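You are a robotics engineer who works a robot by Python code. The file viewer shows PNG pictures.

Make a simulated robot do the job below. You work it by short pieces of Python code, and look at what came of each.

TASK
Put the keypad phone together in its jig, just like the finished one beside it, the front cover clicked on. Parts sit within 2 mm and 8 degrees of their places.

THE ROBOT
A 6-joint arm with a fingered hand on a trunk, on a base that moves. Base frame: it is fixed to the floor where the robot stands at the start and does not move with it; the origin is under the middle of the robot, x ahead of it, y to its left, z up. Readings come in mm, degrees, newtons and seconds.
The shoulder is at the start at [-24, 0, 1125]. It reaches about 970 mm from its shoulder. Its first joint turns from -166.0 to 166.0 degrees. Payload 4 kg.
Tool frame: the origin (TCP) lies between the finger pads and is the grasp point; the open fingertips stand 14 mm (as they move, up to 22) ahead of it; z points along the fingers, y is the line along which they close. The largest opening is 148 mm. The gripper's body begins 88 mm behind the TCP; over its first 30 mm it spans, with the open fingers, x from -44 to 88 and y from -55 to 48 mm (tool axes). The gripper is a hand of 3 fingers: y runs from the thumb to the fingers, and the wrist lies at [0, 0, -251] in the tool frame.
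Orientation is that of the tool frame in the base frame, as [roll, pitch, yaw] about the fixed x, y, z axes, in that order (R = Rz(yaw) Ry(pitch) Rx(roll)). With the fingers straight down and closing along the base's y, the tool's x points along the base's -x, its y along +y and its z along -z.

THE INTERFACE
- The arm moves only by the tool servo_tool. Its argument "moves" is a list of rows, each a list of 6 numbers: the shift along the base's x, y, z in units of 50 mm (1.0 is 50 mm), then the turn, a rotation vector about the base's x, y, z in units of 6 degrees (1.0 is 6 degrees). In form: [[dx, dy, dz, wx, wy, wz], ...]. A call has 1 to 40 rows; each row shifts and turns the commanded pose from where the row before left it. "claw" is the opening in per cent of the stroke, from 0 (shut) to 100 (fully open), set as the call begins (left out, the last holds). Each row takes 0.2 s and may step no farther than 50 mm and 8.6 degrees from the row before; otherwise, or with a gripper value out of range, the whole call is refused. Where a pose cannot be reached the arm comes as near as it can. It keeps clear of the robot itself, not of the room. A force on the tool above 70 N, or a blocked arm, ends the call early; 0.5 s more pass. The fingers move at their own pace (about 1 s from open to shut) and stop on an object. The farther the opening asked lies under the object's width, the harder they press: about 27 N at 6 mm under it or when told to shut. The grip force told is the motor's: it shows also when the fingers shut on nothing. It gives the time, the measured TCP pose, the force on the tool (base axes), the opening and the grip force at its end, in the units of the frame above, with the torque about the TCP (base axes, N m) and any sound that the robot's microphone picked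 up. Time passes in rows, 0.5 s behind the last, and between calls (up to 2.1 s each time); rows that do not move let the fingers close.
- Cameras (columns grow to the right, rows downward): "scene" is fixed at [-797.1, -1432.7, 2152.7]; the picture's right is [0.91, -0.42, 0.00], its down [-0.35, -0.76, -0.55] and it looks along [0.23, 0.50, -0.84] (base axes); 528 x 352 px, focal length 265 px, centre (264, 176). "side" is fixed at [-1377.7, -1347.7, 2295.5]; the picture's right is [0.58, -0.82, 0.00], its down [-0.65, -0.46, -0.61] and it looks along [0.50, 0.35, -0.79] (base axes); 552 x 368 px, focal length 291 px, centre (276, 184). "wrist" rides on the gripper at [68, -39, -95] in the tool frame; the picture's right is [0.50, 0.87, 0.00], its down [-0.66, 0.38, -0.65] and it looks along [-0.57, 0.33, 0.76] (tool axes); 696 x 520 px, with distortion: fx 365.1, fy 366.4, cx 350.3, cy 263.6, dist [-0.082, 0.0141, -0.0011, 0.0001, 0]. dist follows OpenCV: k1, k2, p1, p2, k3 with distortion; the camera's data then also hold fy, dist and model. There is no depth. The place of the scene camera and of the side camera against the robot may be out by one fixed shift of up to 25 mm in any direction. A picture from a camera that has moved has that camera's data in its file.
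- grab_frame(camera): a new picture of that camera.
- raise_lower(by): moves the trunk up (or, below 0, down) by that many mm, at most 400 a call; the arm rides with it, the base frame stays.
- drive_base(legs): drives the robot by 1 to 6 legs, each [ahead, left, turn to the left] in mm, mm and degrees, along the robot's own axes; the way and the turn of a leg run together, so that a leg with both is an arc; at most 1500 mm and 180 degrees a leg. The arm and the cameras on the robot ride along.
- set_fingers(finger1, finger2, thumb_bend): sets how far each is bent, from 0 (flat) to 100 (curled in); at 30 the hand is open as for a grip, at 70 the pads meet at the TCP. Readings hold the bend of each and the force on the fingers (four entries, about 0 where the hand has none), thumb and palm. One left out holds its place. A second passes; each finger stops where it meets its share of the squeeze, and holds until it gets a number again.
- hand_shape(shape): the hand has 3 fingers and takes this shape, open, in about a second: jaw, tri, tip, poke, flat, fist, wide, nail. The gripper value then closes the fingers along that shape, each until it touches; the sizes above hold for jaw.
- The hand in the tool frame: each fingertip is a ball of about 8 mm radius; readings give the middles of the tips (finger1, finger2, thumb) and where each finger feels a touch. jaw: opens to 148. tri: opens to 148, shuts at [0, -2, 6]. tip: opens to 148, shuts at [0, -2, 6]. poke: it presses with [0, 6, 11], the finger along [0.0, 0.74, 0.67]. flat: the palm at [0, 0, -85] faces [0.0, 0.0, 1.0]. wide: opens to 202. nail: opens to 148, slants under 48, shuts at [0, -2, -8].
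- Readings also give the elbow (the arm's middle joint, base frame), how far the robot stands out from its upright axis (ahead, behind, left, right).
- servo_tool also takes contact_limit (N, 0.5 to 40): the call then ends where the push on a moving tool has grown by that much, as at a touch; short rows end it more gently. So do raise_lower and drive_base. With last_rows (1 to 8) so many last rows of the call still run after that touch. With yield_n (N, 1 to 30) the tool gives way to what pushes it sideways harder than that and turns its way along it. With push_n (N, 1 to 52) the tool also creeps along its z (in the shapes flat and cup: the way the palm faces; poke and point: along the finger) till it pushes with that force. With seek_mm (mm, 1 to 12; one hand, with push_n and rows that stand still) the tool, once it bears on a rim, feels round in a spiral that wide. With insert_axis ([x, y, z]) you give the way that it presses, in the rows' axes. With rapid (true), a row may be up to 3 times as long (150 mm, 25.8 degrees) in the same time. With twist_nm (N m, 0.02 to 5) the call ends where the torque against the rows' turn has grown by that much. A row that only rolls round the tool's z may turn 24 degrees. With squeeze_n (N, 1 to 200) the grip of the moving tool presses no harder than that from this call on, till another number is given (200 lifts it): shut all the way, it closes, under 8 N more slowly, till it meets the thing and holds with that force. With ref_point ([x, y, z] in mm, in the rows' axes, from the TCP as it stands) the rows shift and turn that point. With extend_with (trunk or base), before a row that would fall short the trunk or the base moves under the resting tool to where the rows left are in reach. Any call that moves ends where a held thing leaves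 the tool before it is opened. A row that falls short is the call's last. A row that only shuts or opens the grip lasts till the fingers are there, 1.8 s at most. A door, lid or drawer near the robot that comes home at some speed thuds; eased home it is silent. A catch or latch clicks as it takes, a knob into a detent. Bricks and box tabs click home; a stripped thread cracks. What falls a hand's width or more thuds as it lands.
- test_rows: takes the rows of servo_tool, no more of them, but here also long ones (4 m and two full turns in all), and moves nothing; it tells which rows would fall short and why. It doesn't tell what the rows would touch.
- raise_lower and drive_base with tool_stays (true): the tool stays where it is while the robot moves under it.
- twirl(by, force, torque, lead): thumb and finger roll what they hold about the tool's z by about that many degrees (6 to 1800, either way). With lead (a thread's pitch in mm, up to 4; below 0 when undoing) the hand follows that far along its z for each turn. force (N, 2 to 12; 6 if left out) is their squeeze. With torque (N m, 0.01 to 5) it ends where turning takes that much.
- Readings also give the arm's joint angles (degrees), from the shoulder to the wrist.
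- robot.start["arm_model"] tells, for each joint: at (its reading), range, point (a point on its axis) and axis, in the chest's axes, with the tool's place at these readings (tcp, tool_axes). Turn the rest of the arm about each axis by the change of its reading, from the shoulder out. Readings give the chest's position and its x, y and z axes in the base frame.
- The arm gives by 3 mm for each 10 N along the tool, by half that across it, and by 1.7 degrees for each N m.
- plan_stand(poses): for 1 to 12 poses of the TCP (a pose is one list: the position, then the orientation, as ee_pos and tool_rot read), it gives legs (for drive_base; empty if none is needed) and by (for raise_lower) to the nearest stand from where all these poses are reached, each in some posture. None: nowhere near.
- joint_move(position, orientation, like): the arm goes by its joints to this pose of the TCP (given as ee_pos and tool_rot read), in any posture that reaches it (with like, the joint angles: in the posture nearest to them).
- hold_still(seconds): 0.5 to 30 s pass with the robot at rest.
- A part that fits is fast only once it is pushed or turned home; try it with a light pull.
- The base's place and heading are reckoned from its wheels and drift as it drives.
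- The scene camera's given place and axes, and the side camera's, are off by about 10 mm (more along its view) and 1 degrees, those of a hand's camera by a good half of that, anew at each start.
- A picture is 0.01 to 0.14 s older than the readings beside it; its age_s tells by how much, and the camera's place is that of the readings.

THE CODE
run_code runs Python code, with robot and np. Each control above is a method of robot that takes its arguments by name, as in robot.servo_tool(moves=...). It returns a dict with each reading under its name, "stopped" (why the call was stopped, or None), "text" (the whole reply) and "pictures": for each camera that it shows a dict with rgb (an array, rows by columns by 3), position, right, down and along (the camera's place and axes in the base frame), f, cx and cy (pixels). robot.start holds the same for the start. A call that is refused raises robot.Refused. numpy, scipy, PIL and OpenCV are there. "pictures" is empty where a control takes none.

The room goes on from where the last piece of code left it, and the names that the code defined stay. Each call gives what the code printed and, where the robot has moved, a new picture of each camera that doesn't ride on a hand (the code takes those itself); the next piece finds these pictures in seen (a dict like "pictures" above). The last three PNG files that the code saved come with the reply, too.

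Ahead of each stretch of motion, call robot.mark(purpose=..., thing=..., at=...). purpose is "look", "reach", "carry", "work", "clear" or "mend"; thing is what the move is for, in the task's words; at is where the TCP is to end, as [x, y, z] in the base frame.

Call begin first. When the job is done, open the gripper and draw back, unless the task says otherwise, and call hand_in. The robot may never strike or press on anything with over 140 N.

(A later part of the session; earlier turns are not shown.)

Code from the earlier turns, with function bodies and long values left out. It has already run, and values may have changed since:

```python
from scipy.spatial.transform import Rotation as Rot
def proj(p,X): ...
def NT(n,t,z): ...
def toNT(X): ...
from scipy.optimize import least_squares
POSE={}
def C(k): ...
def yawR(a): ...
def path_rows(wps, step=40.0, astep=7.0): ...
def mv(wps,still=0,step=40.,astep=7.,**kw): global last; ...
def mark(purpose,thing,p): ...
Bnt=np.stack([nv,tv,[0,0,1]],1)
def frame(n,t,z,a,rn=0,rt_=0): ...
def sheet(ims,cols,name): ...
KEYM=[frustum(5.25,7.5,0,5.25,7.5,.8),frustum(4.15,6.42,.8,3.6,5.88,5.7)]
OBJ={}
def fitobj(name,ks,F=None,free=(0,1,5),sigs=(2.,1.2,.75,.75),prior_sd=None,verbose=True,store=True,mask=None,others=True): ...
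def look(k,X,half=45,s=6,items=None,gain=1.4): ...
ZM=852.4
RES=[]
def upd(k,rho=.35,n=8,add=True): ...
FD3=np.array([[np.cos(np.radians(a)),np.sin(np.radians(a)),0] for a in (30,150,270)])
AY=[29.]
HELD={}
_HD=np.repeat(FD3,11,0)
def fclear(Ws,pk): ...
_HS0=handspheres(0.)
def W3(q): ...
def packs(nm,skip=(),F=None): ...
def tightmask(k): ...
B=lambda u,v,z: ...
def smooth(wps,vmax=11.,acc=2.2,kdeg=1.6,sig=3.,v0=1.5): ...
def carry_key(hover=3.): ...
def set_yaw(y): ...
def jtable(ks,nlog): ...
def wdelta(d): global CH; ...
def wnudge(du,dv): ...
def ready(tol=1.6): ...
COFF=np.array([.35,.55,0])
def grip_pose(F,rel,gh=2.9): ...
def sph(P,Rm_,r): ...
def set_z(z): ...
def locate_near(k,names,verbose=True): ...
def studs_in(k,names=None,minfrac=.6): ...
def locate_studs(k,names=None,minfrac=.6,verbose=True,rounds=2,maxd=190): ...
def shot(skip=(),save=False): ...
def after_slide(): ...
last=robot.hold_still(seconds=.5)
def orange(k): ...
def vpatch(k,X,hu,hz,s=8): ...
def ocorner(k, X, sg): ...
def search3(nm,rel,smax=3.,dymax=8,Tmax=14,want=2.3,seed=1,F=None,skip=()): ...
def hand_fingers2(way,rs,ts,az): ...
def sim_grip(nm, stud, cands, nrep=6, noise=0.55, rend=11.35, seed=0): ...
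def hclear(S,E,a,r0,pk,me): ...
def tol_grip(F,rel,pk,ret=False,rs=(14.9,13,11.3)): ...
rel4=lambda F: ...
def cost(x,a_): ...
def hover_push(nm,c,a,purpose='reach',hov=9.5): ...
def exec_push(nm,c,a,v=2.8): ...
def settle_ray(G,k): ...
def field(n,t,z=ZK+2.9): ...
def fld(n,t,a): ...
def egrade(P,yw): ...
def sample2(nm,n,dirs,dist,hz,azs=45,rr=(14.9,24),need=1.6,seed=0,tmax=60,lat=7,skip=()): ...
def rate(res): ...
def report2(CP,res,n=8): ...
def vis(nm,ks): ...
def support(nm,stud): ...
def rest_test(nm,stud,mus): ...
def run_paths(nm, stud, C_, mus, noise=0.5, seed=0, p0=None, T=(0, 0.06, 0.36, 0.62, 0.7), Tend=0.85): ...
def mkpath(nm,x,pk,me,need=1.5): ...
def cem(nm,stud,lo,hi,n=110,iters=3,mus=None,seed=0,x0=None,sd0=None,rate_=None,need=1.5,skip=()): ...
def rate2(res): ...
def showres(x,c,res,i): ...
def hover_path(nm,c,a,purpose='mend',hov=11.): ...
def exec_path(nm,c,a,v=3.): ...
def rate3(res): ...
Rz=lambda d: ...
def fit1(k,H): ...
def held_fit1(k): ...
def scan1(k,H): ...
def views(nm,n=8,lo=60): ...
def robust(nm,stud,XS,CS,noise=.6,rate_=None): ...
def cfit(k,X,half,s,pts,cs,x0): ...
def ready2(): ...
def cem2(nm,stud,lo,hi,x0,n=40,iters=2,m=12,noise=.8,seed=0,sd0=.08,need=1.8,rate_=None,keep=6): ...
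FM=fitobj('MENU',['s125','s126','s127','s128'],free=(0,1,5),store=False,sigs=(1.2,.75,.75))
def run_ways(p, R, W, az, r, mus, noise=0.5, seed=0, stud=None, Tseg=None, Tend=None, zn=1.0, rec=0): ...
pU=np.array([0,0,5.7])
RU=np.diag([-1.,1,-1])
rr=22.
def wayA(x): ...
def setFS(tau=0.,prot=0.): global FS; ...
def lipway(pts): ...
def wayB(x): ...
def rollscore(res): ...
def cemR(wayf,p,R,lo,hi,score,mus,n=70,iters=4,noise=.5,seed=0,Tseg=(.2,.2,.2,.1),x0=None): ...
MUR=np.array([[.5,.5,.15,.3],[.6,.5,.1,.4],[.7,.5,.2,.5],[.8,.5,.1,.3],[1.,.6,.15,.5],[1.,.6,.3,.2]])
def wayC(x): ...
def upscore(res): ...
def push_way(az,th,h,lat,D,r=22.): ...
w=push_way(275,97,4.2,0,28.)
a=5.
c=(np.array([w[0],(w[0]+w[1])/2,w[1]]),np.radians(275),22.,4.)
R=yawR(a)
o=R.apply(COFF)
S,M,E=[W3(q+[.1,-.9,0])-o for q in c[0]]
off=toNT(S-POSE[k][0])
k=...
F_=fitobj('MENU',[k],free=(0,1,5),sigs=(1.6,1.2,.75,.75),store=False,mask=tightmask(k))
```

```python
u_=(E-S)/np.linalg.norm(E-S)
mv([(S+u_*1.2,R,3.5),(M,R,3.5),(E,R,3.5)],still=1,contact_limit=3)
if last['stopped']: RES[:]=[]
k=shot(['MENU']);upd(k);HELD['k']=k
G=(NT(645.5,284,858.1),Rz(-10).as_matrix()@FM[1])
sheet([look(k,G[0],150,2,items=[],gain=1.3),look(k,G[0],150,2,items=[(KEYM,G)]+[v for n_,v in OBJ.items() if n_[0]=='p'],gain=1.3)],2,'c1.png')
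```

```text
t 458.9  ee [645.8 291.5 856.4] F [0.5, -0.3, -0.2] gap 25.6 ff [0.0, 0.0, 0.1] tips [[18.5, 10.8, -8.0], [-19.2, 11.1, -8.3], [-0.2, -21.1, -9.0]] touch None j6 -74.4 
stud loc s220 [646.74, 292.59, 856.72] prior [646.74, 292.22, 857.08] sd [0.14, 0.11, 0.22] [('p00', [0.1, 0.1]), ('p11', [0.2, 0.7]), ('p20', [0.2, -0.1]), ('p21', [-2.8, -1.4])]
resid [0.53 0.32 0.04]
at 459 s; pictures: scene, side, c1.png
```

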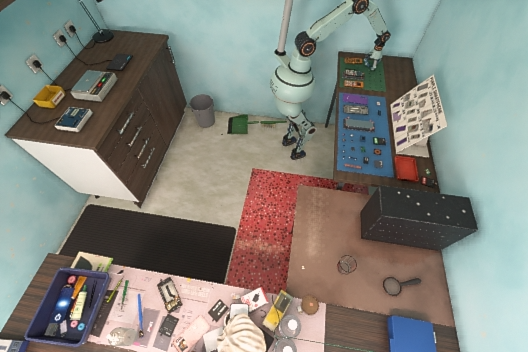

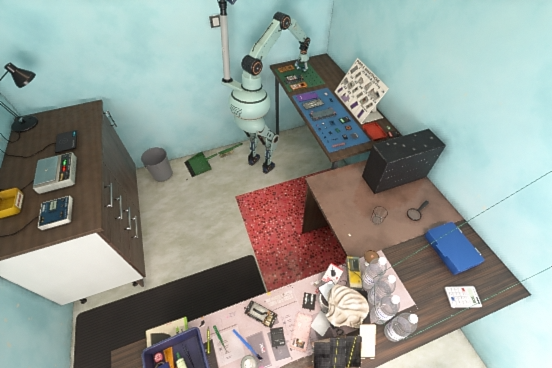

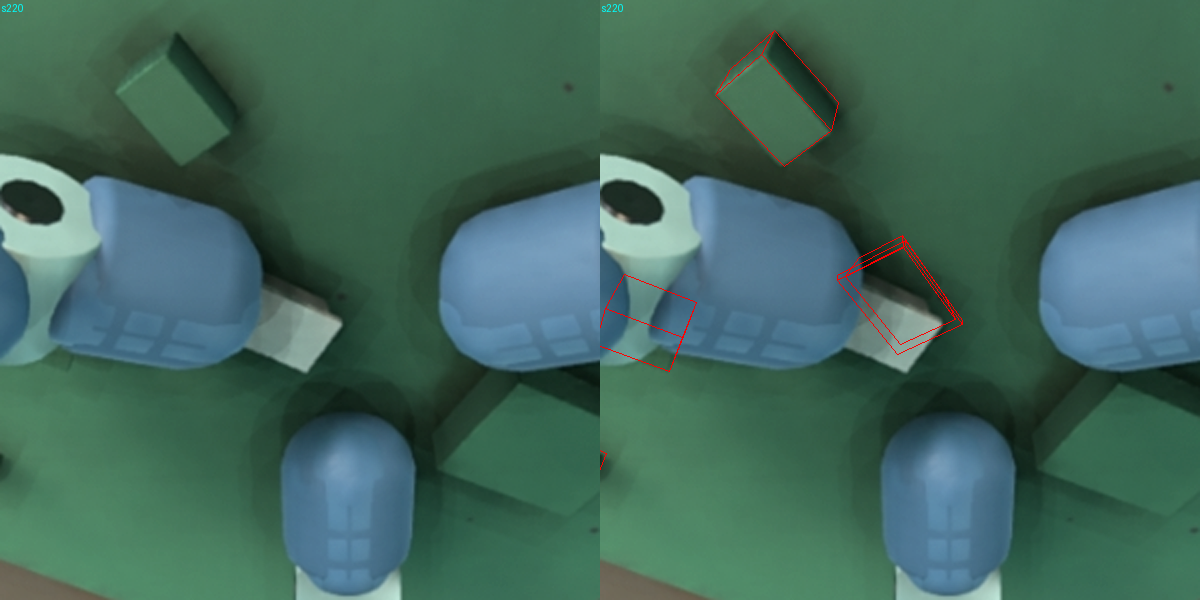

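```python
X_=NT(641,284,857)
sheet([look(k,X_,45,10,items=[],gain=1.8)],1,'c1.png');print(proj(C(k),X_)[0])
```

```text
[341.7 225.8]
at 459 s; pictures: c1.png
```

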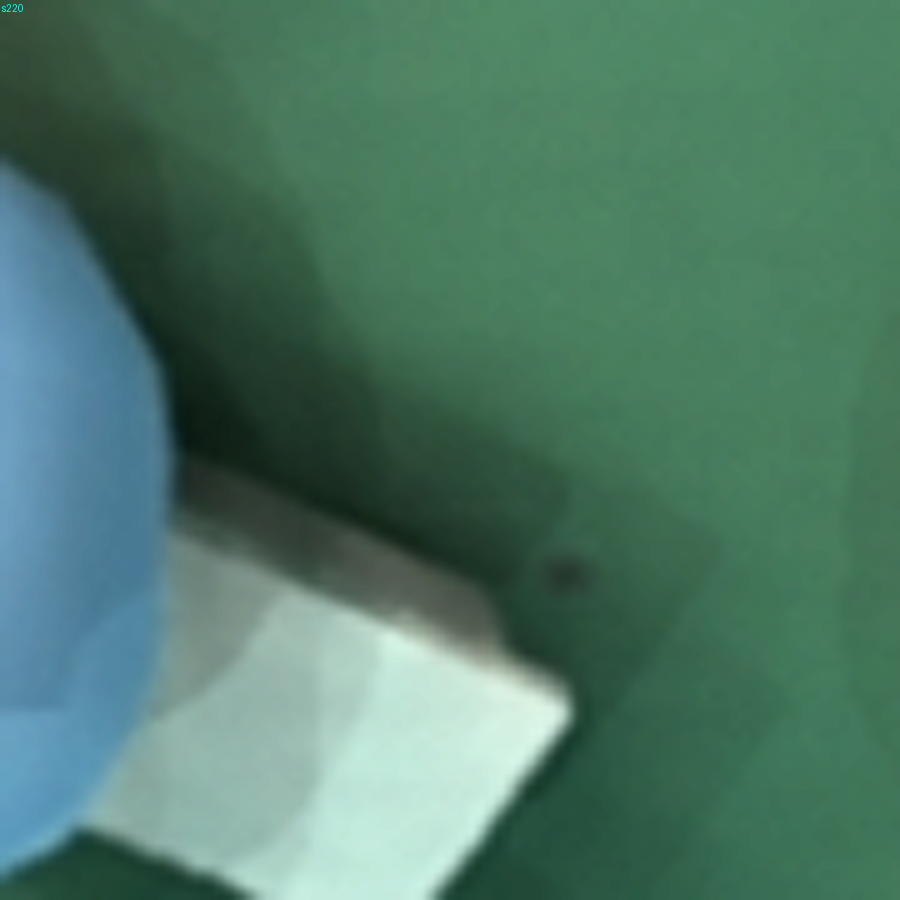

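```python
def upside(n,t,y): return (NT(n,t,858.1),Rz(y-14.6).as_matrix()@FM[1])
print(FM[1]@Bnt if False else (Bnt.T@FM[1]).round(2))
px=np.array([(342,325),(309,373)])/2-.5
u,v=proj(C(k),NT(645.5,284,858.1))[0];px+=[int(u-150),int(v-150)]
best=[]
for y0 in (35,):
    r=least_squares(lambda x:(proj(C(k),np.array([NT(x[0]+sx*5.3*np.cos(np.radians(x[2]))-7.5*np.sin(np.radians(x[2])),x[1]+sx*5.3*np.sin(np.radians(x[2]))+7.5*np.cos(np.radians(x[2])),858.35) for sx in (-1,1)]))-px).ravel(),[649,282,y0]);print(r.x,r.fun)
F_=fitobj('MENU',[k],F=upside(*r.x),free=(0,1,5),sigs=(1.6,1.2,.75,.75),store=False,mask=tightmask(k))
sheet([look(k,F_[0],50,6,items=[],gain=1.5),look(k,F_[0],50,6,items=[(KEYM,F_)],gain=1.5)],2,'c1.png')
```

```text
[[-1.   0.2  0. ]
 [ 0.2  1.   0. ]
 [ 0.   0.  -1. ]]
[651.5 283.9   7.4] [ 0.2 -0.6 -0.2  0.6]
MENU [651.0, 283.9, 858.1, -1.16, 0.0, 180.0] rms 9.3 sd [0.03 0.03 0.36] 1
at 459 s; pictures: c1.png
```

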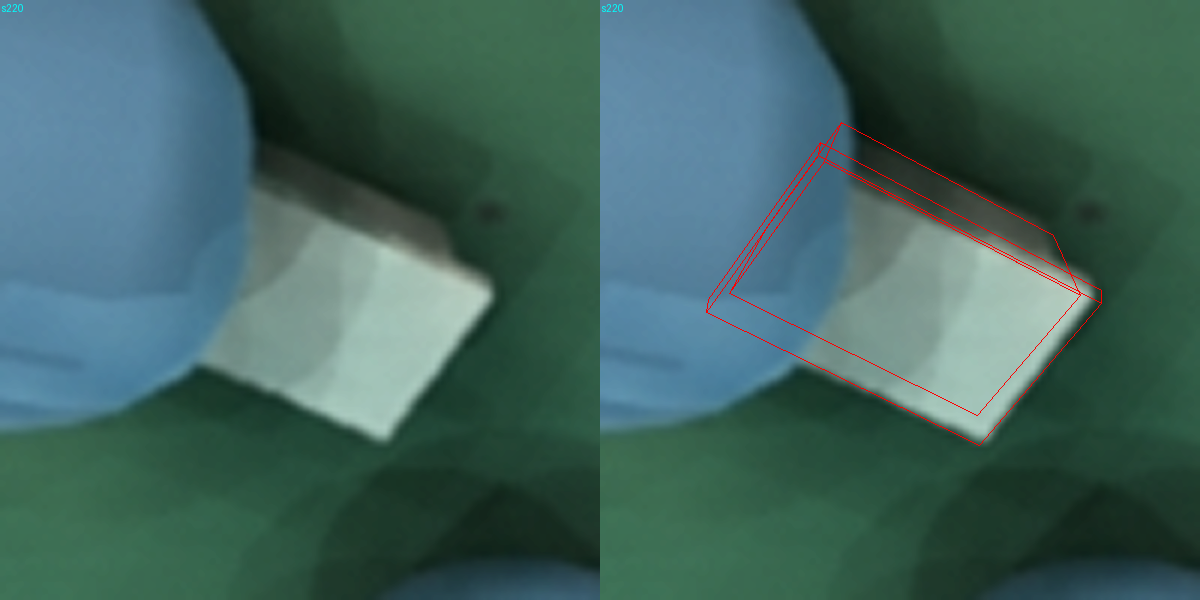

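```python
def upside(n,t,y): F=frame(n,t,858.1,y);return (F[0],F[1]@np.diag([-1.,1,-1]))
F_=fitobj('MENU',[k],F=upside(651.4,283.9,5.5),free=(0,1,5),sigs=(.75,.75),store=False,mask=tightmask(k))
def axdir(F): d=Bnt.T@F[1][:,1];return np.degrees(np.arctan2(d[1],d[0]))
print(axdir(F_));OBJ['MENU']=(KEYM,F_)
sheet([look(k,F_[0],50,6,items=[],gain=1.5),look(k,F_[0],50,6,items=[(KEYM,F_)],gain=1.5)],2,'c1.png')
print(FD3,COFF,_HS0.round(1).tolist(),_HD.round(2).tolist())
```

```text
MENU [651.22, 283.82, 858.1, -6.06, 0.0, 180.0] rms 8.6 sd [0.02 0.02 0.25] 1
96.06262798102271
[[ 0.9  0.5  0. ]
 [-0.9  0.5  0. ]
 [-0.  -1.   0. ]] [0.3 0.6 0. ] [[0.0, 0.0, -8.0, 8.0], [4.3, 2.5, -10.1, 8.3], [8.7, 5.0, -12.2, 8.7], [13.4, 7.7, -14.5, 9.3], [18.6, 10.7, -17.0, 10.0], [24.2, 14.0, -26.0, 10.5], [30.3, 17.5, -35.0, 11.0], [36.4, 21.0, -44.0, 12.0], [-1.5, -6.0, -0.6, 0.7], [-3.7, -2.1, -0.6, 0.7], [-6.0, 1.7, -0.6, 0.7], [-0.0, 0.0, -8.0, 8.0], [-4.3, 2.5, -10.1, 8.3], [-8.7, 5.0, -12.2, 8.7], [-13.4, 7.7, -14.5, 9.3], [-18.6, 10.7, -17.0, 10.0], [-24.2, 14.0, -26.0, 10.5], [-30.3, 17.5, -35.0, 11.0], [-36.4, 21.0, -44.0, 12.0], [6.0, 1.7, -0.6, 0.7], [3.7, -2.1, -0.6, 0.7], [1.5, -6.0, -0.6, 0.7], [-0.0, -0.0, -8.0, 8.0], [-0.0, -5.0, -10.1, 8.3], [-0.0, -10.0, -12.2, 8.7], [-0.0, -15.5, -14.5, 9.3], [-0.0, -21.5, -17.0, 10.0], [-0.0, -28.0, -26.0, 10.5], [-0.0, -35.0, -35.0, 11.0], [-0.0, -42.0, -44.0, 12.0], [-4.5, 4.3, -0.6, 0.7], [0.0, 4.3, -0.6, 0.7], [4.5, 4.3, -0.6, 0.7]] [[0.87, 0.5, 0.0], [0.87, 0.5, 0.0], [0.87, 0.5, 0.0], [0.87, 0.5, 0.0], [0.87, 0.5, 0.0], [0.87, 0.5, 0.0], [0.87, 0.5, 0.0], [0.87, 0.5, 0.0], [0.87, 0.5, 0.0], [0.87, 0.5, 0.0], [0.87, 0.5, 0.0], [-0.87, 0.5, 0.0], [-0.87, 0.5, 0.0], [-0.87, 0.5, 0.0], [-0.87, 0.5, 0.0], [-0.87, 0.5, 0.0], [-0.87, 0.5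, 0.0], [-0.87, 0.5, 0.0], [-0.87, 0.5, 0.0], [-0.87, 0.5, 0.0], [-0.87, 0.5, 0.0], [-0.87, 0.5, 0.0], [-0.0, -1.0, 0.0], [-0.0, -1.0, 0.0], [-0.0, -1.0, 0.0], [-0.0, -1.0, 0.0], [-0.0, -1.0, 0.0], [-0.0, -1.0, 0.0], [-0.0, -1.0, 0.0], [-0.0, -1.0, 0.0], [-0.0, -1.0, 0.0], [-0.0, -1.0, 0.0], [-0.0, -1.0, 0.0]]
at 459 s; pictures: c1.png
```

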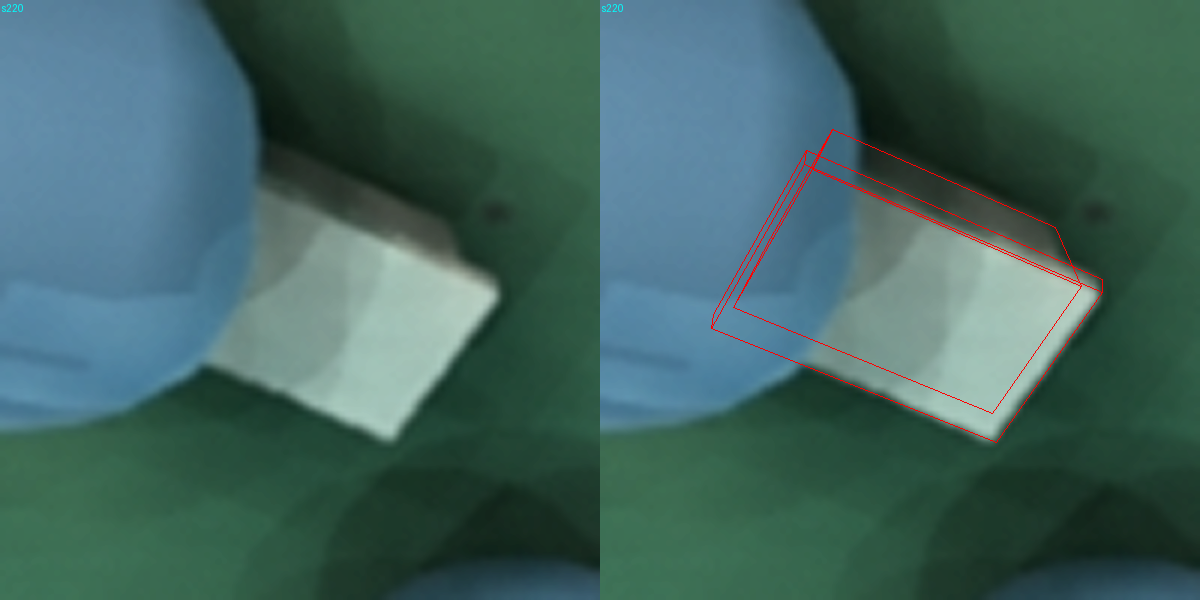

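```python
cands=np.array([[3.9,4.2,4.5,5.1,9.5,5.5,11.2],[4.2,3.6,4.6,5.4,9.3,5.5,11.0],[4.2,3.2,4.4,6.,9.3,5.,11.],[4.2,4.2,4.6,4.4,9.3,6.,11.2],[4.4,2.8,4.6,5.5,8.8,6.,11.]])
for prot in (-.5,0,.8):
    setFS(15,prot);res=run_ways(pU,RU,[wayB(x) for x in cands],np.pi,rr,np.tile(MUR,(3,1)),noise=.7,Tseg=(.2,.2,.2,.1),seed=4);print(prot,(res[1]<125).mean(1).round(2),(res[1]<4).mean(1).round(2),(res[3]>.4).mean(1).round(2))
setFS(0)
def rollpose(F,x,z,dirdeg,tau=15.,r=21.4,lat=0.):
    d=Bnt@[np.cos(np.radians(dirdeg)),np.sin(np.radians(dirdeg)),0];l=np.cross([0,0,1.],d)
    R=Rot.from_rotvec(-l*tau,degrees=True)*yawR(dirdeg+30);lip=np.r_[F[:2],ZM+z]+d*x+l*lat
    return lip-R.apply(COFF+FD3[0]*(r-4.3)+[0,0,-.7]),R
dirM=axdir(F_)-90
P1,R1=rollpose(F_[0],-8.5,4.2,dirM);print(toNT(P1),toNT(R1.apply([0,0,1.])),[toNT(P1+R1.apply(FD3[i]*21.4+[0,0,-8])).round(1) for i in range(3)])
pk,me=packs('MENU');P0,R0=POSE[k][0],Rot.from_matrix(POSE[k][1])
from scipy.spatial.transform import Slerp
sl=Slerp([0,1],Rot.concatenate([R0,R1]));WP=[]
for s in np.linspace(0,1,7):
    P=P0+(P1-P0)*s+[0,0,3.*np.sin(np.pi*s)]+Bnt@[-3,-3,0]*np.sin(np.pi*s);WP.append((P,sl(s)))
    print(round(s,2),fclear([sph(P,sl(s).as_matrix(),21.5)],pk),round(fclear([sph(P,sl(s).as_matrix(),21.5)],me)[0],1))
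print(robot.test_rows(moves=path_rows([(p,r_,20) for p,r_ in WP[1:]]))['text'][:300])
```

```text
-0.5 [0.6 0.6 0.7 0.6 0.6] [0. 0. 0. 0. 0.] [0. 0. 0. 0. 0.]
0 [0.9 0.9 0.8 0.8 0.7] [0. 0. 0. 0. 0.] [0.  0.  0.  0.1 0. ]
0.8 [0.9 0.9 0.8 0.8 0.7] [0. 0. 0. 0. 0.] [0. 0. 0. 0. 0.]
[660.  284.4 860.5] [ 0.3  0.  -1. ] [array([637.3, 282. , 862.7]), array([666.2, 303.8, 871. ]), array([670.1, 266.9, 871. ])]
0.0 (np.float64(4.504882144126827), 'mat') -0.7
0.17 (np.float64(5.8225596375105395), 'mat') 2.2
0.33 (np.float64(6.560320162452444), 'mat') 5.0
0.5 (np.float64(6.5807951624491805), 'mat') 6.6
0.67 (np.float64(5.098064852528836), 'p10') 5.8
0.83 (np.float64(3.8506861502982606), 'p10') 4.3
1.0 (np.float64(2.412454733459117), 'mat') 2.2
every row is in reach
fingertips at the last pose, as now bent (base frame): [[686.0, -110.0, 862.0], [723.0, -108.0, 871.0], [706.0, -142.0, 871.0]]
at 459 s; pictures: scene, side
```

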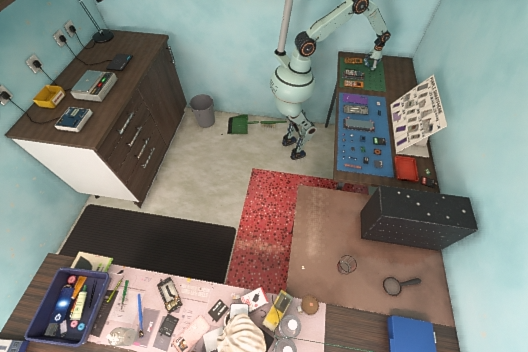

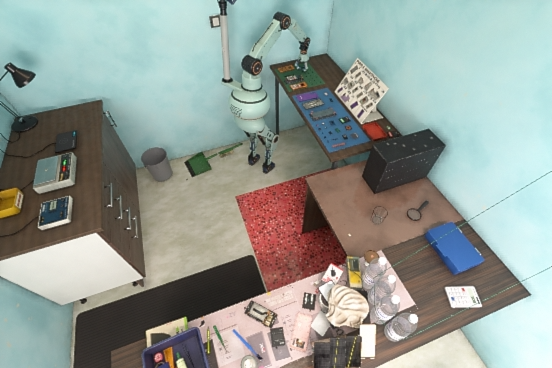

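```python
P1b,_=rollpose(F_[0],-9.6,5.2,dirM);mark('reach','MENU key',P1b)
mv([(p+(P1b-P1)*s,r_,20) for (p,r_),s in zip(WP[1:],np.linspace(0,1,7)[1:])],still=1,contact_limit=3);AY[0]=dirM+30
if last['stopped']: RES[:]=[]
k=shot(['MENU']);RES[:]=RES[-1:];upd(k);HELD['k']=k;print('off',toNT(P1b-POSE[k][0]).round(2))
F2_=fitobj('MENU',[k],free=(0,1,5),sigs=(1.6,1.2,.75,.75),store=False,mask=tightmask(k));print(axdir(F2_))
sheet([look(k,F_[0],150,2,items=[],gain=1.3),look(k,F_[0],150,2,gain=1.3)],2,'c1.png')
```

```text
t 460.6  ee [658.2 284.1 860.6] F [-0.5, -0.5, -0.1] gap 25.6 ff [0.0, 0.0, 0.1] tips [[18.5, 10.8, -8.0], [-19.2, 11.1, -8.3], [-0.2, -21.1, -9.0]] touch None j6 -96.2 
stud loc s221 [659.24, 284.43, 860.48] prior [659.03, 284.28, 860.89] sd [0.13, 0.08, 0.2] [('p00', [-0.3, 0.4]), ('p10', [2.4, -2.1]), ('p21', [-0.4, 0.1])]
resid [ 0.01 -0.06 -0.52]
off [-0.4 -0.1  1. ]
MENU [650.88, 283.76, 858.1, -5.09, 0.0, 180.0] rms 6.2 sd [0.01 0.01 0.12] 1
95.09281522992994
at 461 s; pictures: scene, side, c1.png
```

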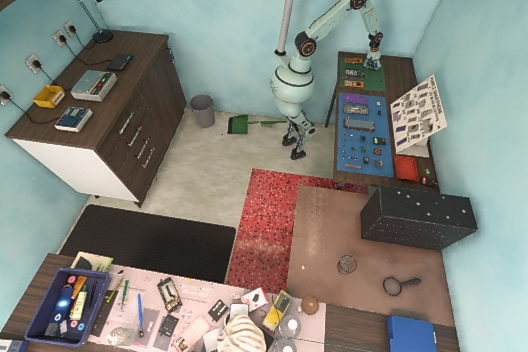

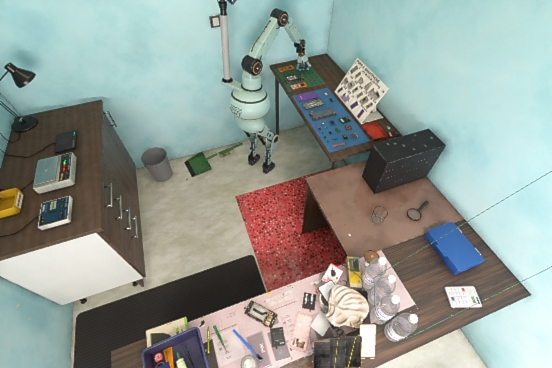

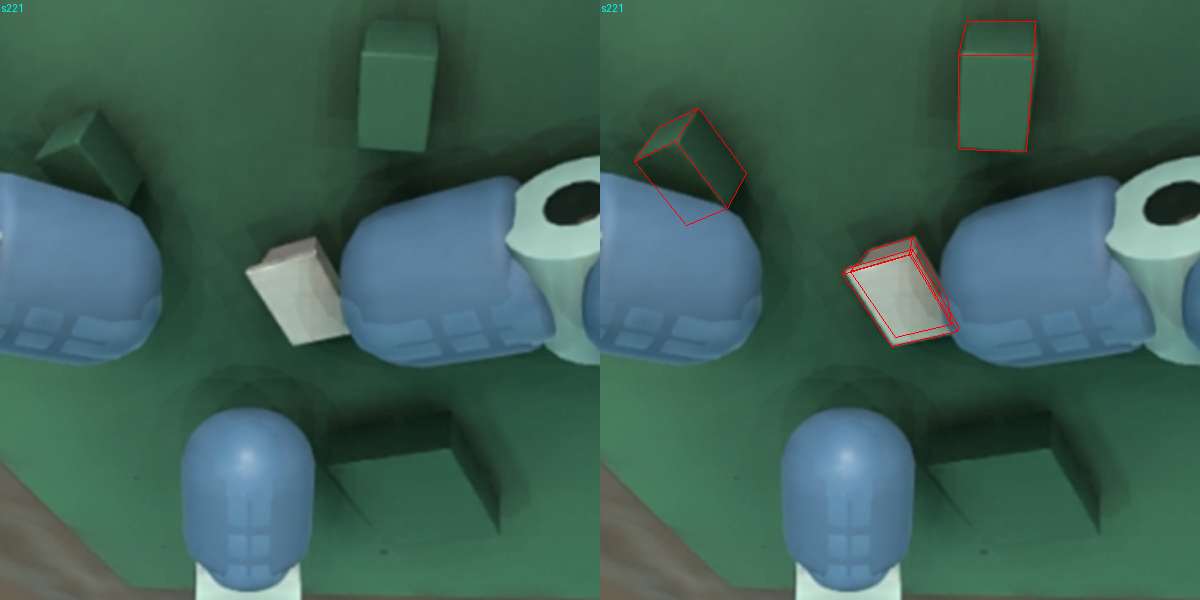

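```python
F_=F2_;OBJ['MENU']=(KEYM,F_)
pts=[(-7.,4.1),(-4.1,4.5),(1.,9.5),(6.,11.2)]
wp=[(rollpose(F_[0],x,z,dirM)[0],R1,2.2) for x,z in pts];mark('work','MENU key',wp[-1][0])
mv(wp,still=1,contact_limit=3)
if last['stopped']: RES[:]=[]
k=shot(['MENU']);upd(k);HELD['k']=k;print('off',toNT(wp[-1][0]-POSE[k][0]).round(2))
sheet([look(k,F_[0]+Bnt@[8,1,0],90,5,items=[],gain=1.4)],1,'c1.png')
```

```text
t 463.3  ee [672.1 284.4 868. ] F [0.1, -0.8, -0.6] gap 25.6 ff [0.1, 0.0, 0.0] tips [[18.5, 10.8, -8.0], [-19.2, 11.1, -8.3], [-0.2, -21.1, -9.0]] touch None j6 -97.9 
stud loc s222 [673.59, 285.63, 868.34] prior [673.21, 285.19, 868.47] sd [0.09, 0.07, 0.16] [('p00', [0.1, -0.2]), ('p10', [0.2, 0.2]), ('p20', [-2.1, -0.7]), ('p21', [0.2, 0.5])]
resid [-0.3  -0.21  0.44]
off [ 0.5  0.3 -0.8]
at 463 s; pictures: scene, side, c1.png
```

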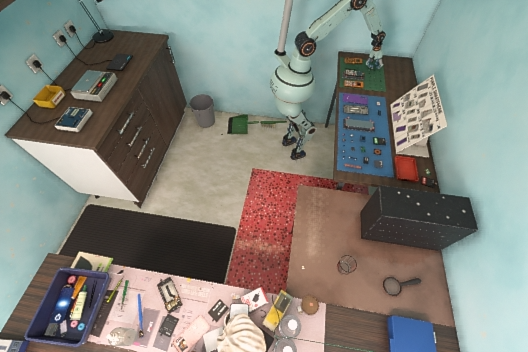

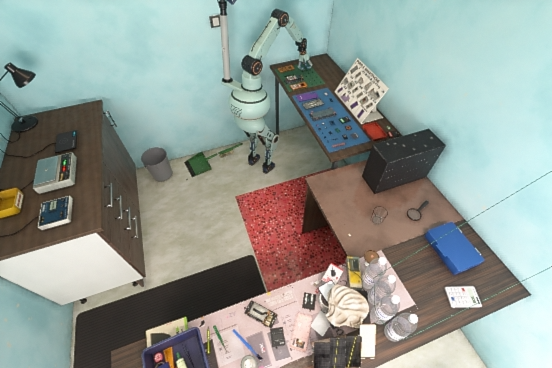

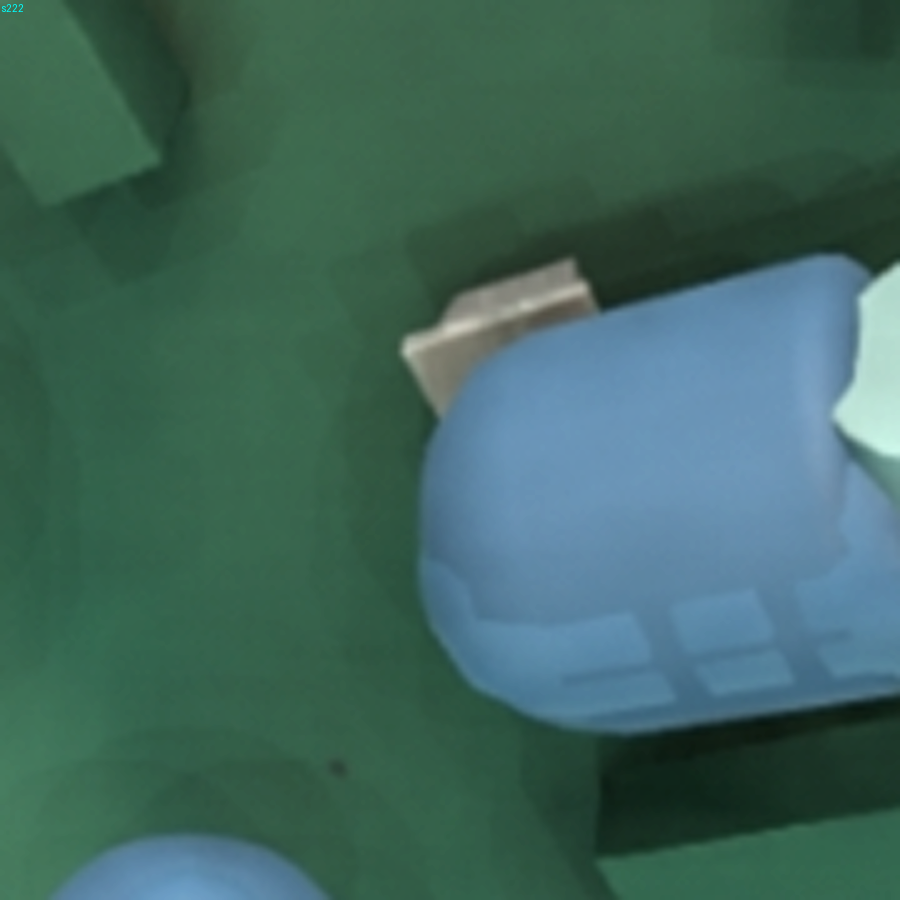

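```python
X_=F_[0]+Bnt@[8,1,0];u,v=proj(C(k),X_)[0];px=np.array([(404,351),(588,288),(573,260),(455,298)])/5-.5+[int(u-90),int(v-90)]
def pts_(x):
    F=frame(x[0],x[1],ZM,x[2]);return F[0]+np.array([[5.3,-7.5,5.95],[-5.3,-7.5,5.95],[-3.6,-5.9,0],[3.6,-5.9,0]])@F[1].T
r=least_squares(lambda x:(proj(C(k),pts_(x))-px).ravel(),[654,284,5]);print(r.x,r.fun.round(1))
F3_=fitobj('MENU',[k],F=upside(*r.x),free=(0,1,5),sigs=(.75,.75),store=False,mask=tightmask(k));print(axdir(F3_),toNT(F3_[0]-F_[0]))
sheet([look(k,F3_[0],50,6,items=[],gain=1.5),look(k,F3_[0],50,6,items=[(KEYM,F3_)],gain=1.5)],2,'c1.png')
```

```text
[653.1 283.9   7. ] [-0.4 -0.  -0.2  0.4  0.5 -0.4  0.1  0.1]
MENU [653.23, 283.92, 858.1, -7.13, 0.0, 180.0] rms 4.5 sd [0.02 0.01 0.18] 1
97.12828357091645 [2.3 0.2 0. ]
at 463 s; pictures: c1.png
```

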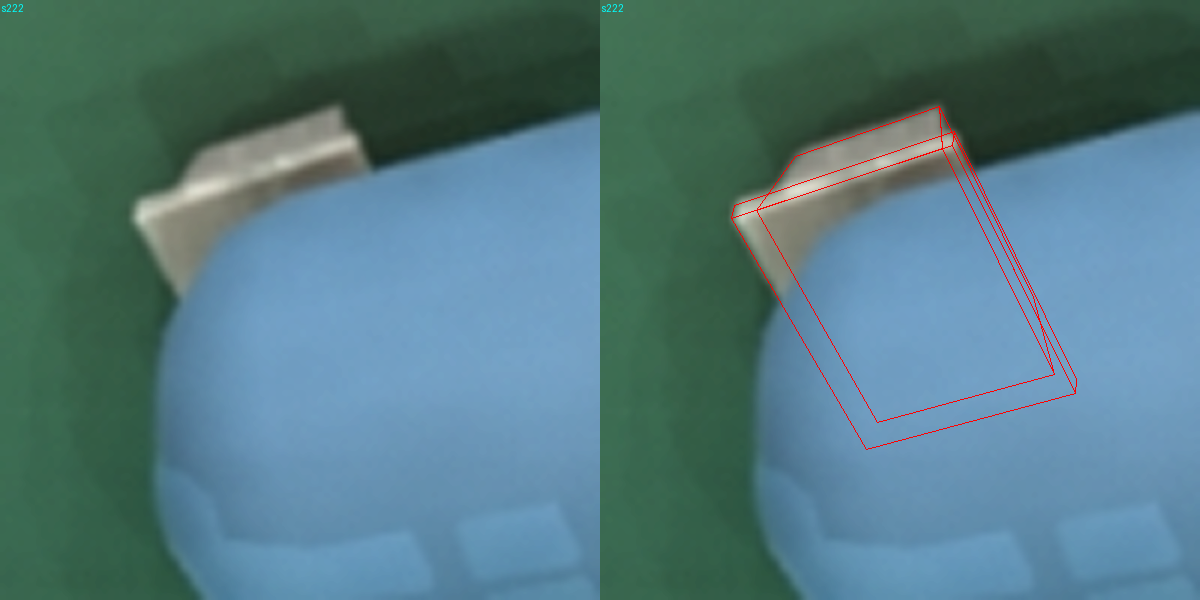

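```python
OBJ['MENU']=(KEYM,F3_)
ptsA=np.array([(-9,4.2),(-7.,4.1),(-4.1,4.5),(1.,9.5),(6.,11.2)])
MUS_=np.array([[m_,.5,.12,.4] for m_ in (.3,.4,.5,.6,.7,.8,1.)])
for prot in (0,.5):
    setFS(15,prot);dzs=(-1.2,-.6,0,.6,1.2,1.8)
    res=run_ways(pU,RU,[lipway(ptsA+[0,dz]) for dz in dzs],np.pi,rr,MUS_,noise=0,Tseg=(.1,.15,.35,.25))
    for i,dz in enumerate(dzs): print(prot,dz,[(int(t_),round(float(x),1)) for t_,x in zip(res[1][i].round(),res[0][i,:,0])])
setFS(0)
```

```text
0 -1.2 [(180, 5.0), (180, 5.0), (109, 11.4), (109, 11.1), (109, 10.4), (109, 10.3), (109, 10.1)]
0 -0.6 [(180, 4.4), (180, 4.4), (109, 10.8), (109, 10.6), (109, 10.1), (109, 10.0), (109, 9.8)]
0 0 [(180, 3.8), (180, 3.8), (109, 10.3), (109, 10.1), (109, 9.9), (109, 9.7), (109, 9.5)]
0 0.6 [(180, 3.2), (180, 3.2), (180, 3.2), (180, 3.2), (109, 9.6), (109, 9.2), (109, 9.1)]
0 1.2 [(180, 2.6), (180, 2.6), (180, 2.6), (180, 2.6), (180, 1.8), (180, 1.6), (109, 7.8)]
0 1.8 [(180, 2.0), (180, 2.0), (180, 2.0), (180, 1.9), (180, 2.0), (180, -0.1), (180, -0.2)]
0.5 -1.2 [(109, 10.9), (109, 10.8), (109, 10.7), (109, 10.6), (109, 9.9), (109, 9.8), (109, 9.6)]
0.5 -0.6 [(109, 10.3), (109, 10.2), (109, 10.1), (109, 10.0), (109, 9.7), (109, 9.5), (109, 9.3)]
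0.5 0 [(109, 9.7), (109, 9.6), (109, 9.5), (109, 9.4), (109, 9.2), (109, 9.2), (109, 9.0)]
0.5 0.6 [(180, 3.2), (180, 3.2), (180, 3.2), (180, 3.2), (109, 9.6), (109, 8.6), (109, 8.3)]
0.5 1.2 [(180, 2.6), (180, 2.6), (180, 2.6), (180, 2.6), (180, 1.8), (180, 1.6), (109, 7.8)]
0.5 1.8 [(180, 2.0), (180, 2.0), (180, 2.0), (180, 1.9), (180, 2.0), (180, -0.1), (180, -0.2)]
at 463 s; pictures: none, as the robot has not moved
```

```python
def wayD(x):
    h0,d1,d2,h2,d3,h3=x;x0=-9.
    pts=np.array([(x0,h0),(x0+d1,h0),(x0+d1+d2,h2),(x0+d1+d2+d3,h3)])+[0,.6];return lipway(np.vstack([pts,pts[-1]+[-2,7]]))
MUL=np.array([[.4,.5,.15,.3],[.5,.5,.1,.4],[.5,.5,.2,.5],[.6,.5,.1,.3],[.7,.5,.15,.5],[.8,.5,.2,.2],[1.,.5,.1,.4],[.6,.5,.25,.5]])
setFS(15,.2)
elD=cemR(wayD,pU,RU,[2.8,3.5,2,5.5,2,8],[3.4,7,9,10,9,11.5],rollscore,MUL,n=60,iters=4,noise=.8,Tseg=(.2,.3,.25,.1))
for prot in (-.4,.2,.8):
    setFS(15,prot);res=run_ways(pU,RU,[wayD(x) for x in elD],np.pi,rr,np.tile(MUL,(3,1)),noise=.8,Tseg=(.2,.3,.25,.1),seed=4);print(prot,(res[1]<125).mean(1).round(2),(res[3]>.4).mean(1).round(2))
setFS(0);print(elD.round(1))
```

```text
0 [1. 1. 1. 1.] 0.54 [0.5 0.6 0.5 0.6 0.7 0.7 0.8 0.6]
1 [1. 1. 1. 1.] 0.79 [0.8 0.8 0.7 0.8 0.9 0.9 0.9 0.8]
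2 [1. 1. 1. 1.] 0.83 [0.7 0.8 0.8 0.9 0.9 0.9 0.9 0.9]
3 [1. 1. 1. 1.] 0.86 [0.7 0.8 0.8 0.9 1.  0.9 1.  0.9]
[ 2.9  7.   6.5  8.8  8.2 11.5] [109. 109. 109. 109. 109. 109. 109. 109.] [0.1 0.1 0.1 0.1 0.1 0.1 0.1 0.1]
[ 3.   3.9  6.7  8.7  6.7 10.8] [109. 109. 109. 109. 109. 109. 109. 109.] [0.1 0.  0.  0.1 0.1 0.1 0.2 0. ]
[ 2.8  6.6  5.4  7.9  5.5 10.5] [109. 109. 109. 109. 109. 109. 109. 109.] [0.1 0.1 0.1 0.1 0.1 0.1 0.2 0.1]
[ 3.   6.2  5.7  8.2  8.5 11.3] [109. 109. 109. 109. 109. 109. 109. 109.] [0.  0.1 0.2 0.1 0.1 0.1 0.1 0.1]
-0.4 [0.6 0.5 0.5 0.5 0.6 0.6 0.6 0.6] [0.1 0.1 0.1 0.  0.1 0.  0.1 0.1]
0.2 [1.  0.9 0.9 0.9 0.8 1.  1.  1. ] [0.  0.  0.1 0.  0.  0.  0.  0.1]
0.8 [1.  0.9 0.9 0.9 0.8 1.  1.  1. ] [0.  0.  0.1 0.  0.  0.  0.  0. ]
[[ 2.9  7.   6.5  8.8  8.2 11.5]
 [ 3.   3.9  6.7  8.7  6.7 10.8]
 [ 2.8  6.6  5.4  7.9  5.5 10.5]
 [ 3.   6.2  5.7  8.2  8.5 11.3]
 [ 3.1  3.7  6.9  8.1  6.2 10.6]
 [ 2.9  6.6  6.3  8.2  7.5 11.5]
 [ 3.   3.7  6.6  8.6  7.  11.1]
 [ 2.9  6.8  5.2  7.6  5.9 10.6]]
at 463 s; pictures: none, as the robot has not moved
```

```python
F_=F3_;dirM=6.5
rp=lambda x,z:rollpose(F_[0],x,z,dirM)[0]
R1=rollpose(F_[0],0,0,dirM)[1];mark('mend','MENU key',rp(-9.3,3.1))
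mv([(rp(-5,11),R1,6),(rp(-9,8.5),R1,5),(rp(-9.6,5.5),R1,3),(rp(-9.3,3.1),R1,2.5)],still=1,contact_limit=3)
if last['stopped']: RES[:]=[]
k=shot(['MENU']);upd(k);HELD['k']=k;print('off',toNT(rp(-9.3,3.1)-POSE[k][0]).round(2))
F2_=fitobj('MENU',[k],free=(0,1,5),sigs=(1.2,.75,.75),store=False,mask=tightmask(k));print(axdir(F2_))
sheet([look(k,F_[0],60,5,items=[],gain=1.3),look(k,F_[0],60,5,items=[(KEYM,F2_)],gain=1.3)],2,'c1.png')
```

```text
t 464.9  ee [659.1 285.  858.5] F [0.3, -0.8, 0.7] gap 25.6 ff [0.0, 0.1, 0.0] tips [[18.5, 10.8, -8.0], [-19.2, 11.1, -8.3], [-0.2, -21.1, -9.0]] touch None j6 -95.3 
stud loc s223 [660.34, 285.43, 860.18] prior [659.5, 285.18, 859.66] sd [0.12, 0.07, 0.18] [('p00', [-0.1, -0.1]), ('p20', [-0.1, 1.9]), ('p21', [0.2, -0.3])]
resid [-0.7   0.62  0.7 ]
off [ 0.8 -0.9 -0.8]
MENU [653.37, 284.11, 858.1, -6.21, 0.0, 180.0] rms 5.6 sd [0.01 0.01 0.09] 1
96.20788718076986
at 465 s; pictures: scene, side, c1.png
```

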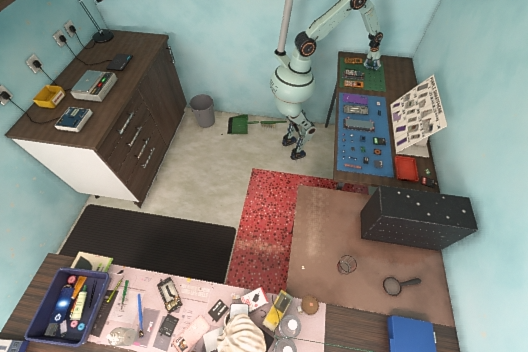

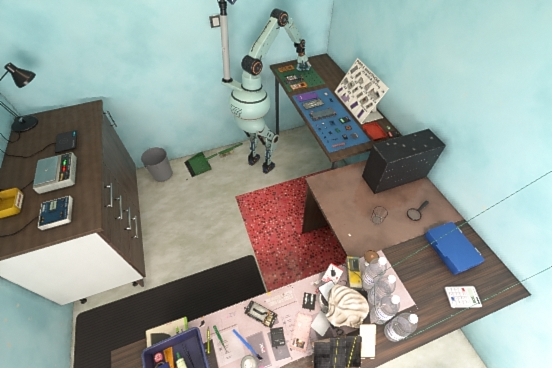

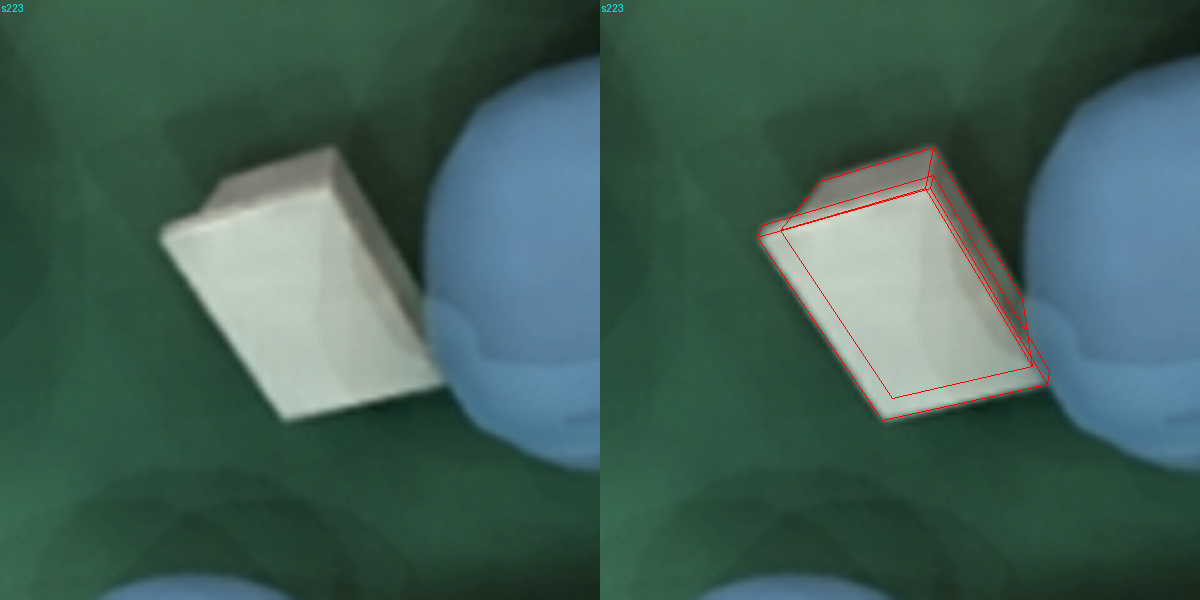

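```python
mark('work','MENU key',rp(9.7,11.1))
mv([(rp(-7.5,2.9),R1,2.2),(rp(-3.5,2.9),R1,2.2)],still=0,contact_limit=3)
if last['stopped']: RES[:]=[]
k=shot(['MENU']);upd(k);HELD['k']=k;print('off',toNT(rp(-3.5,2.9)-POSE[k][0]).round(2))
def lipnow(k):
    L=POSE[k][0]+POSE[k][1]@(COFF+FD3[0]*(21.4-4.3)+[0,0,-.7]);d=Bnt@[np.cos(np.radians(dirM)),np.sin(np.radians(dirM)),0];return round((L-F_[0])@d,2),round(L[2]-ZM,2)
def tipped(x,th,y=0,lat=0):
    G=upside(*toNT(F_[0])[:2],dirM+y);d=Bnt@[np.cos(np.radians(dirM+y)),np.sin(np.radians(dirM+y)),0];l=np.cross([0,0,1.],d);piv=np.r_[G[0][:2],ZM]+d*3.6
    Q=Rot.from_rotvec(l*th,degrees=True).as_matrix();return (piv+Q@(G[0]-piv)+d*x+l*lat,Q@G[1])
print('lip',lipnow(k))
G=tipped(3,0);G=fitobj('MENU',[k],F=G,free=range(6),sigs=(1.6,1.2,.75,.75),store=False,mask=tightmask(k),prior_sd=(3,3,1,6,15,6))
sheet([look(k,G[0],60,5,items=[],gain=1.3),look(k,G[0],60,5,items=[(KEYM,G)],gain=1.3)],2,'c1.png')
```

```text
t 466.1  ee [665.7 283.7 858.8] F [0.4, -0.1, -0.4] gap 25.6 ff [0.0, 0.1, 0.0] tips [[18.5, 10.8, -8.0], [-19.2, 11.1, -8.3], [-0.2, -21.1, -9.0]] touch None j6 -96.4 
stud loc s224 [667.02, 284.17, 858.84] prior [666.86, 283.8, 858.07] sd [0.1, 0.06, 0.16] [('p00', [0.0, -0.4]), ('p10', [-0.1, 1.1]), ('p21', [0.1, -0.1])]
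resid [-0.13 -0.64 -0.09]
off [-0.1  1.   0.3]
lip (np.float64(-3.54), np.float64(2.57))
MENU [656.44, 284.13, 858.16, -7.05, -0.04, -178.93] rms 6.7 sd [0.07 0.12 0.14 0.23 0.29 0.17] 1
at 466 s; pictures: scene, side, c1.png
```

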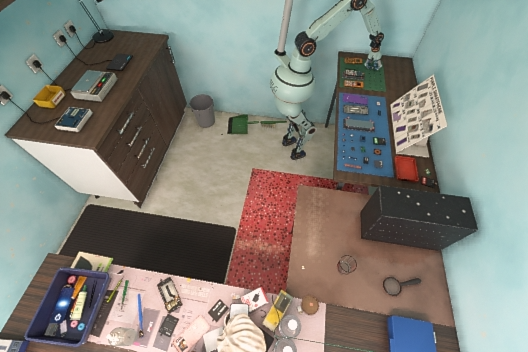

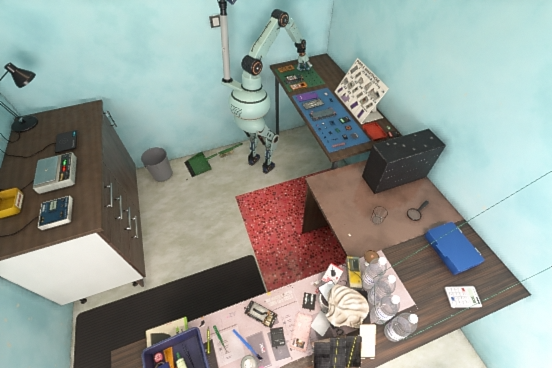

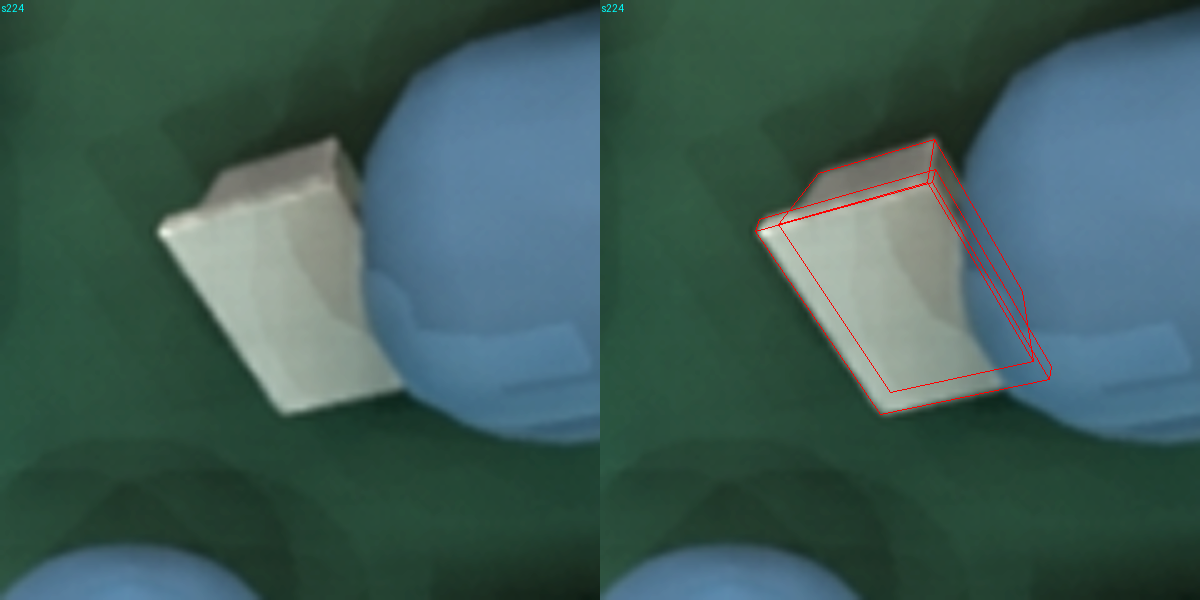

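```python
mv([(rp(.6,6.3),R1,2.)],still=0,contact_limit=3)
if last['stopped']: RES[:]=[]
k=shot(['MENU']);upd(k);HELD['k']=k;print('lip',lipnow(k))
cc=[]
for x_,th in ((3.5,25),(5,15),(6.5,0)):
    G=fitobj('MENU',[k],F=tipped(x_,th),free=range(6),sigs=(1.6,1.2,.75,.75),store=False,mask=tightmask(k),prior_sd=(3,3,2,6,15,6));cc.append(G)
sheet([look(k,cc[0][0],50,4,items=[],gain=1.3)]+[look(k,cc[0][0],50,4,items=[(KEYM,G)],gain=1.3) for G in cc],4,'c1.png')
```

```text
t 467.4  ee [669.4 285.  862.6] F [0.0, 0.5, -1.1] gap 25.6 ff [0.1, 0.0, 0.0] tips [[18.5, 10.8, -8.0], [-19.2, 11.1, -8.3], [-0.2, -21.1, -9.0]] touch None j6 -96.7 
stud loc s225 [670.73, 286.29, 862.15] prior [670.27, 285.89, 863.05] sd [0.09, 0.06, 0.16] [('p00', [-0.1, -0.2]), ('p10', [0.3, -0.1]), ('p20', [-3.6, 0.2]), ('p21', [0.4, 0.1])]
resid [-0.27  0.35 -0.4 ]
lip (np.float64(0.4), np.float64(5.81))
MENU [659.37, 284.4, 858.95, -7.82, 1.63, -171.93] rms 5.8 sd [0.07 0.12 0.15 0.17 0.26 0.14] 1
MENU [659.38, 284.41, 858.94, -7.82, 1.63, -171.91] rms 5.8 sd [0.07 0.12 0.15 0.17 0.26 0.14] 1
MENU [659.38, 284.41, 858.93, -7.82, 1.62, -171.94] rms 5.8 sd [0.07 0.12 0.15 0.17 0.26 0.14] 1
at 468 s; pictures: scene, side, c1.png
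```

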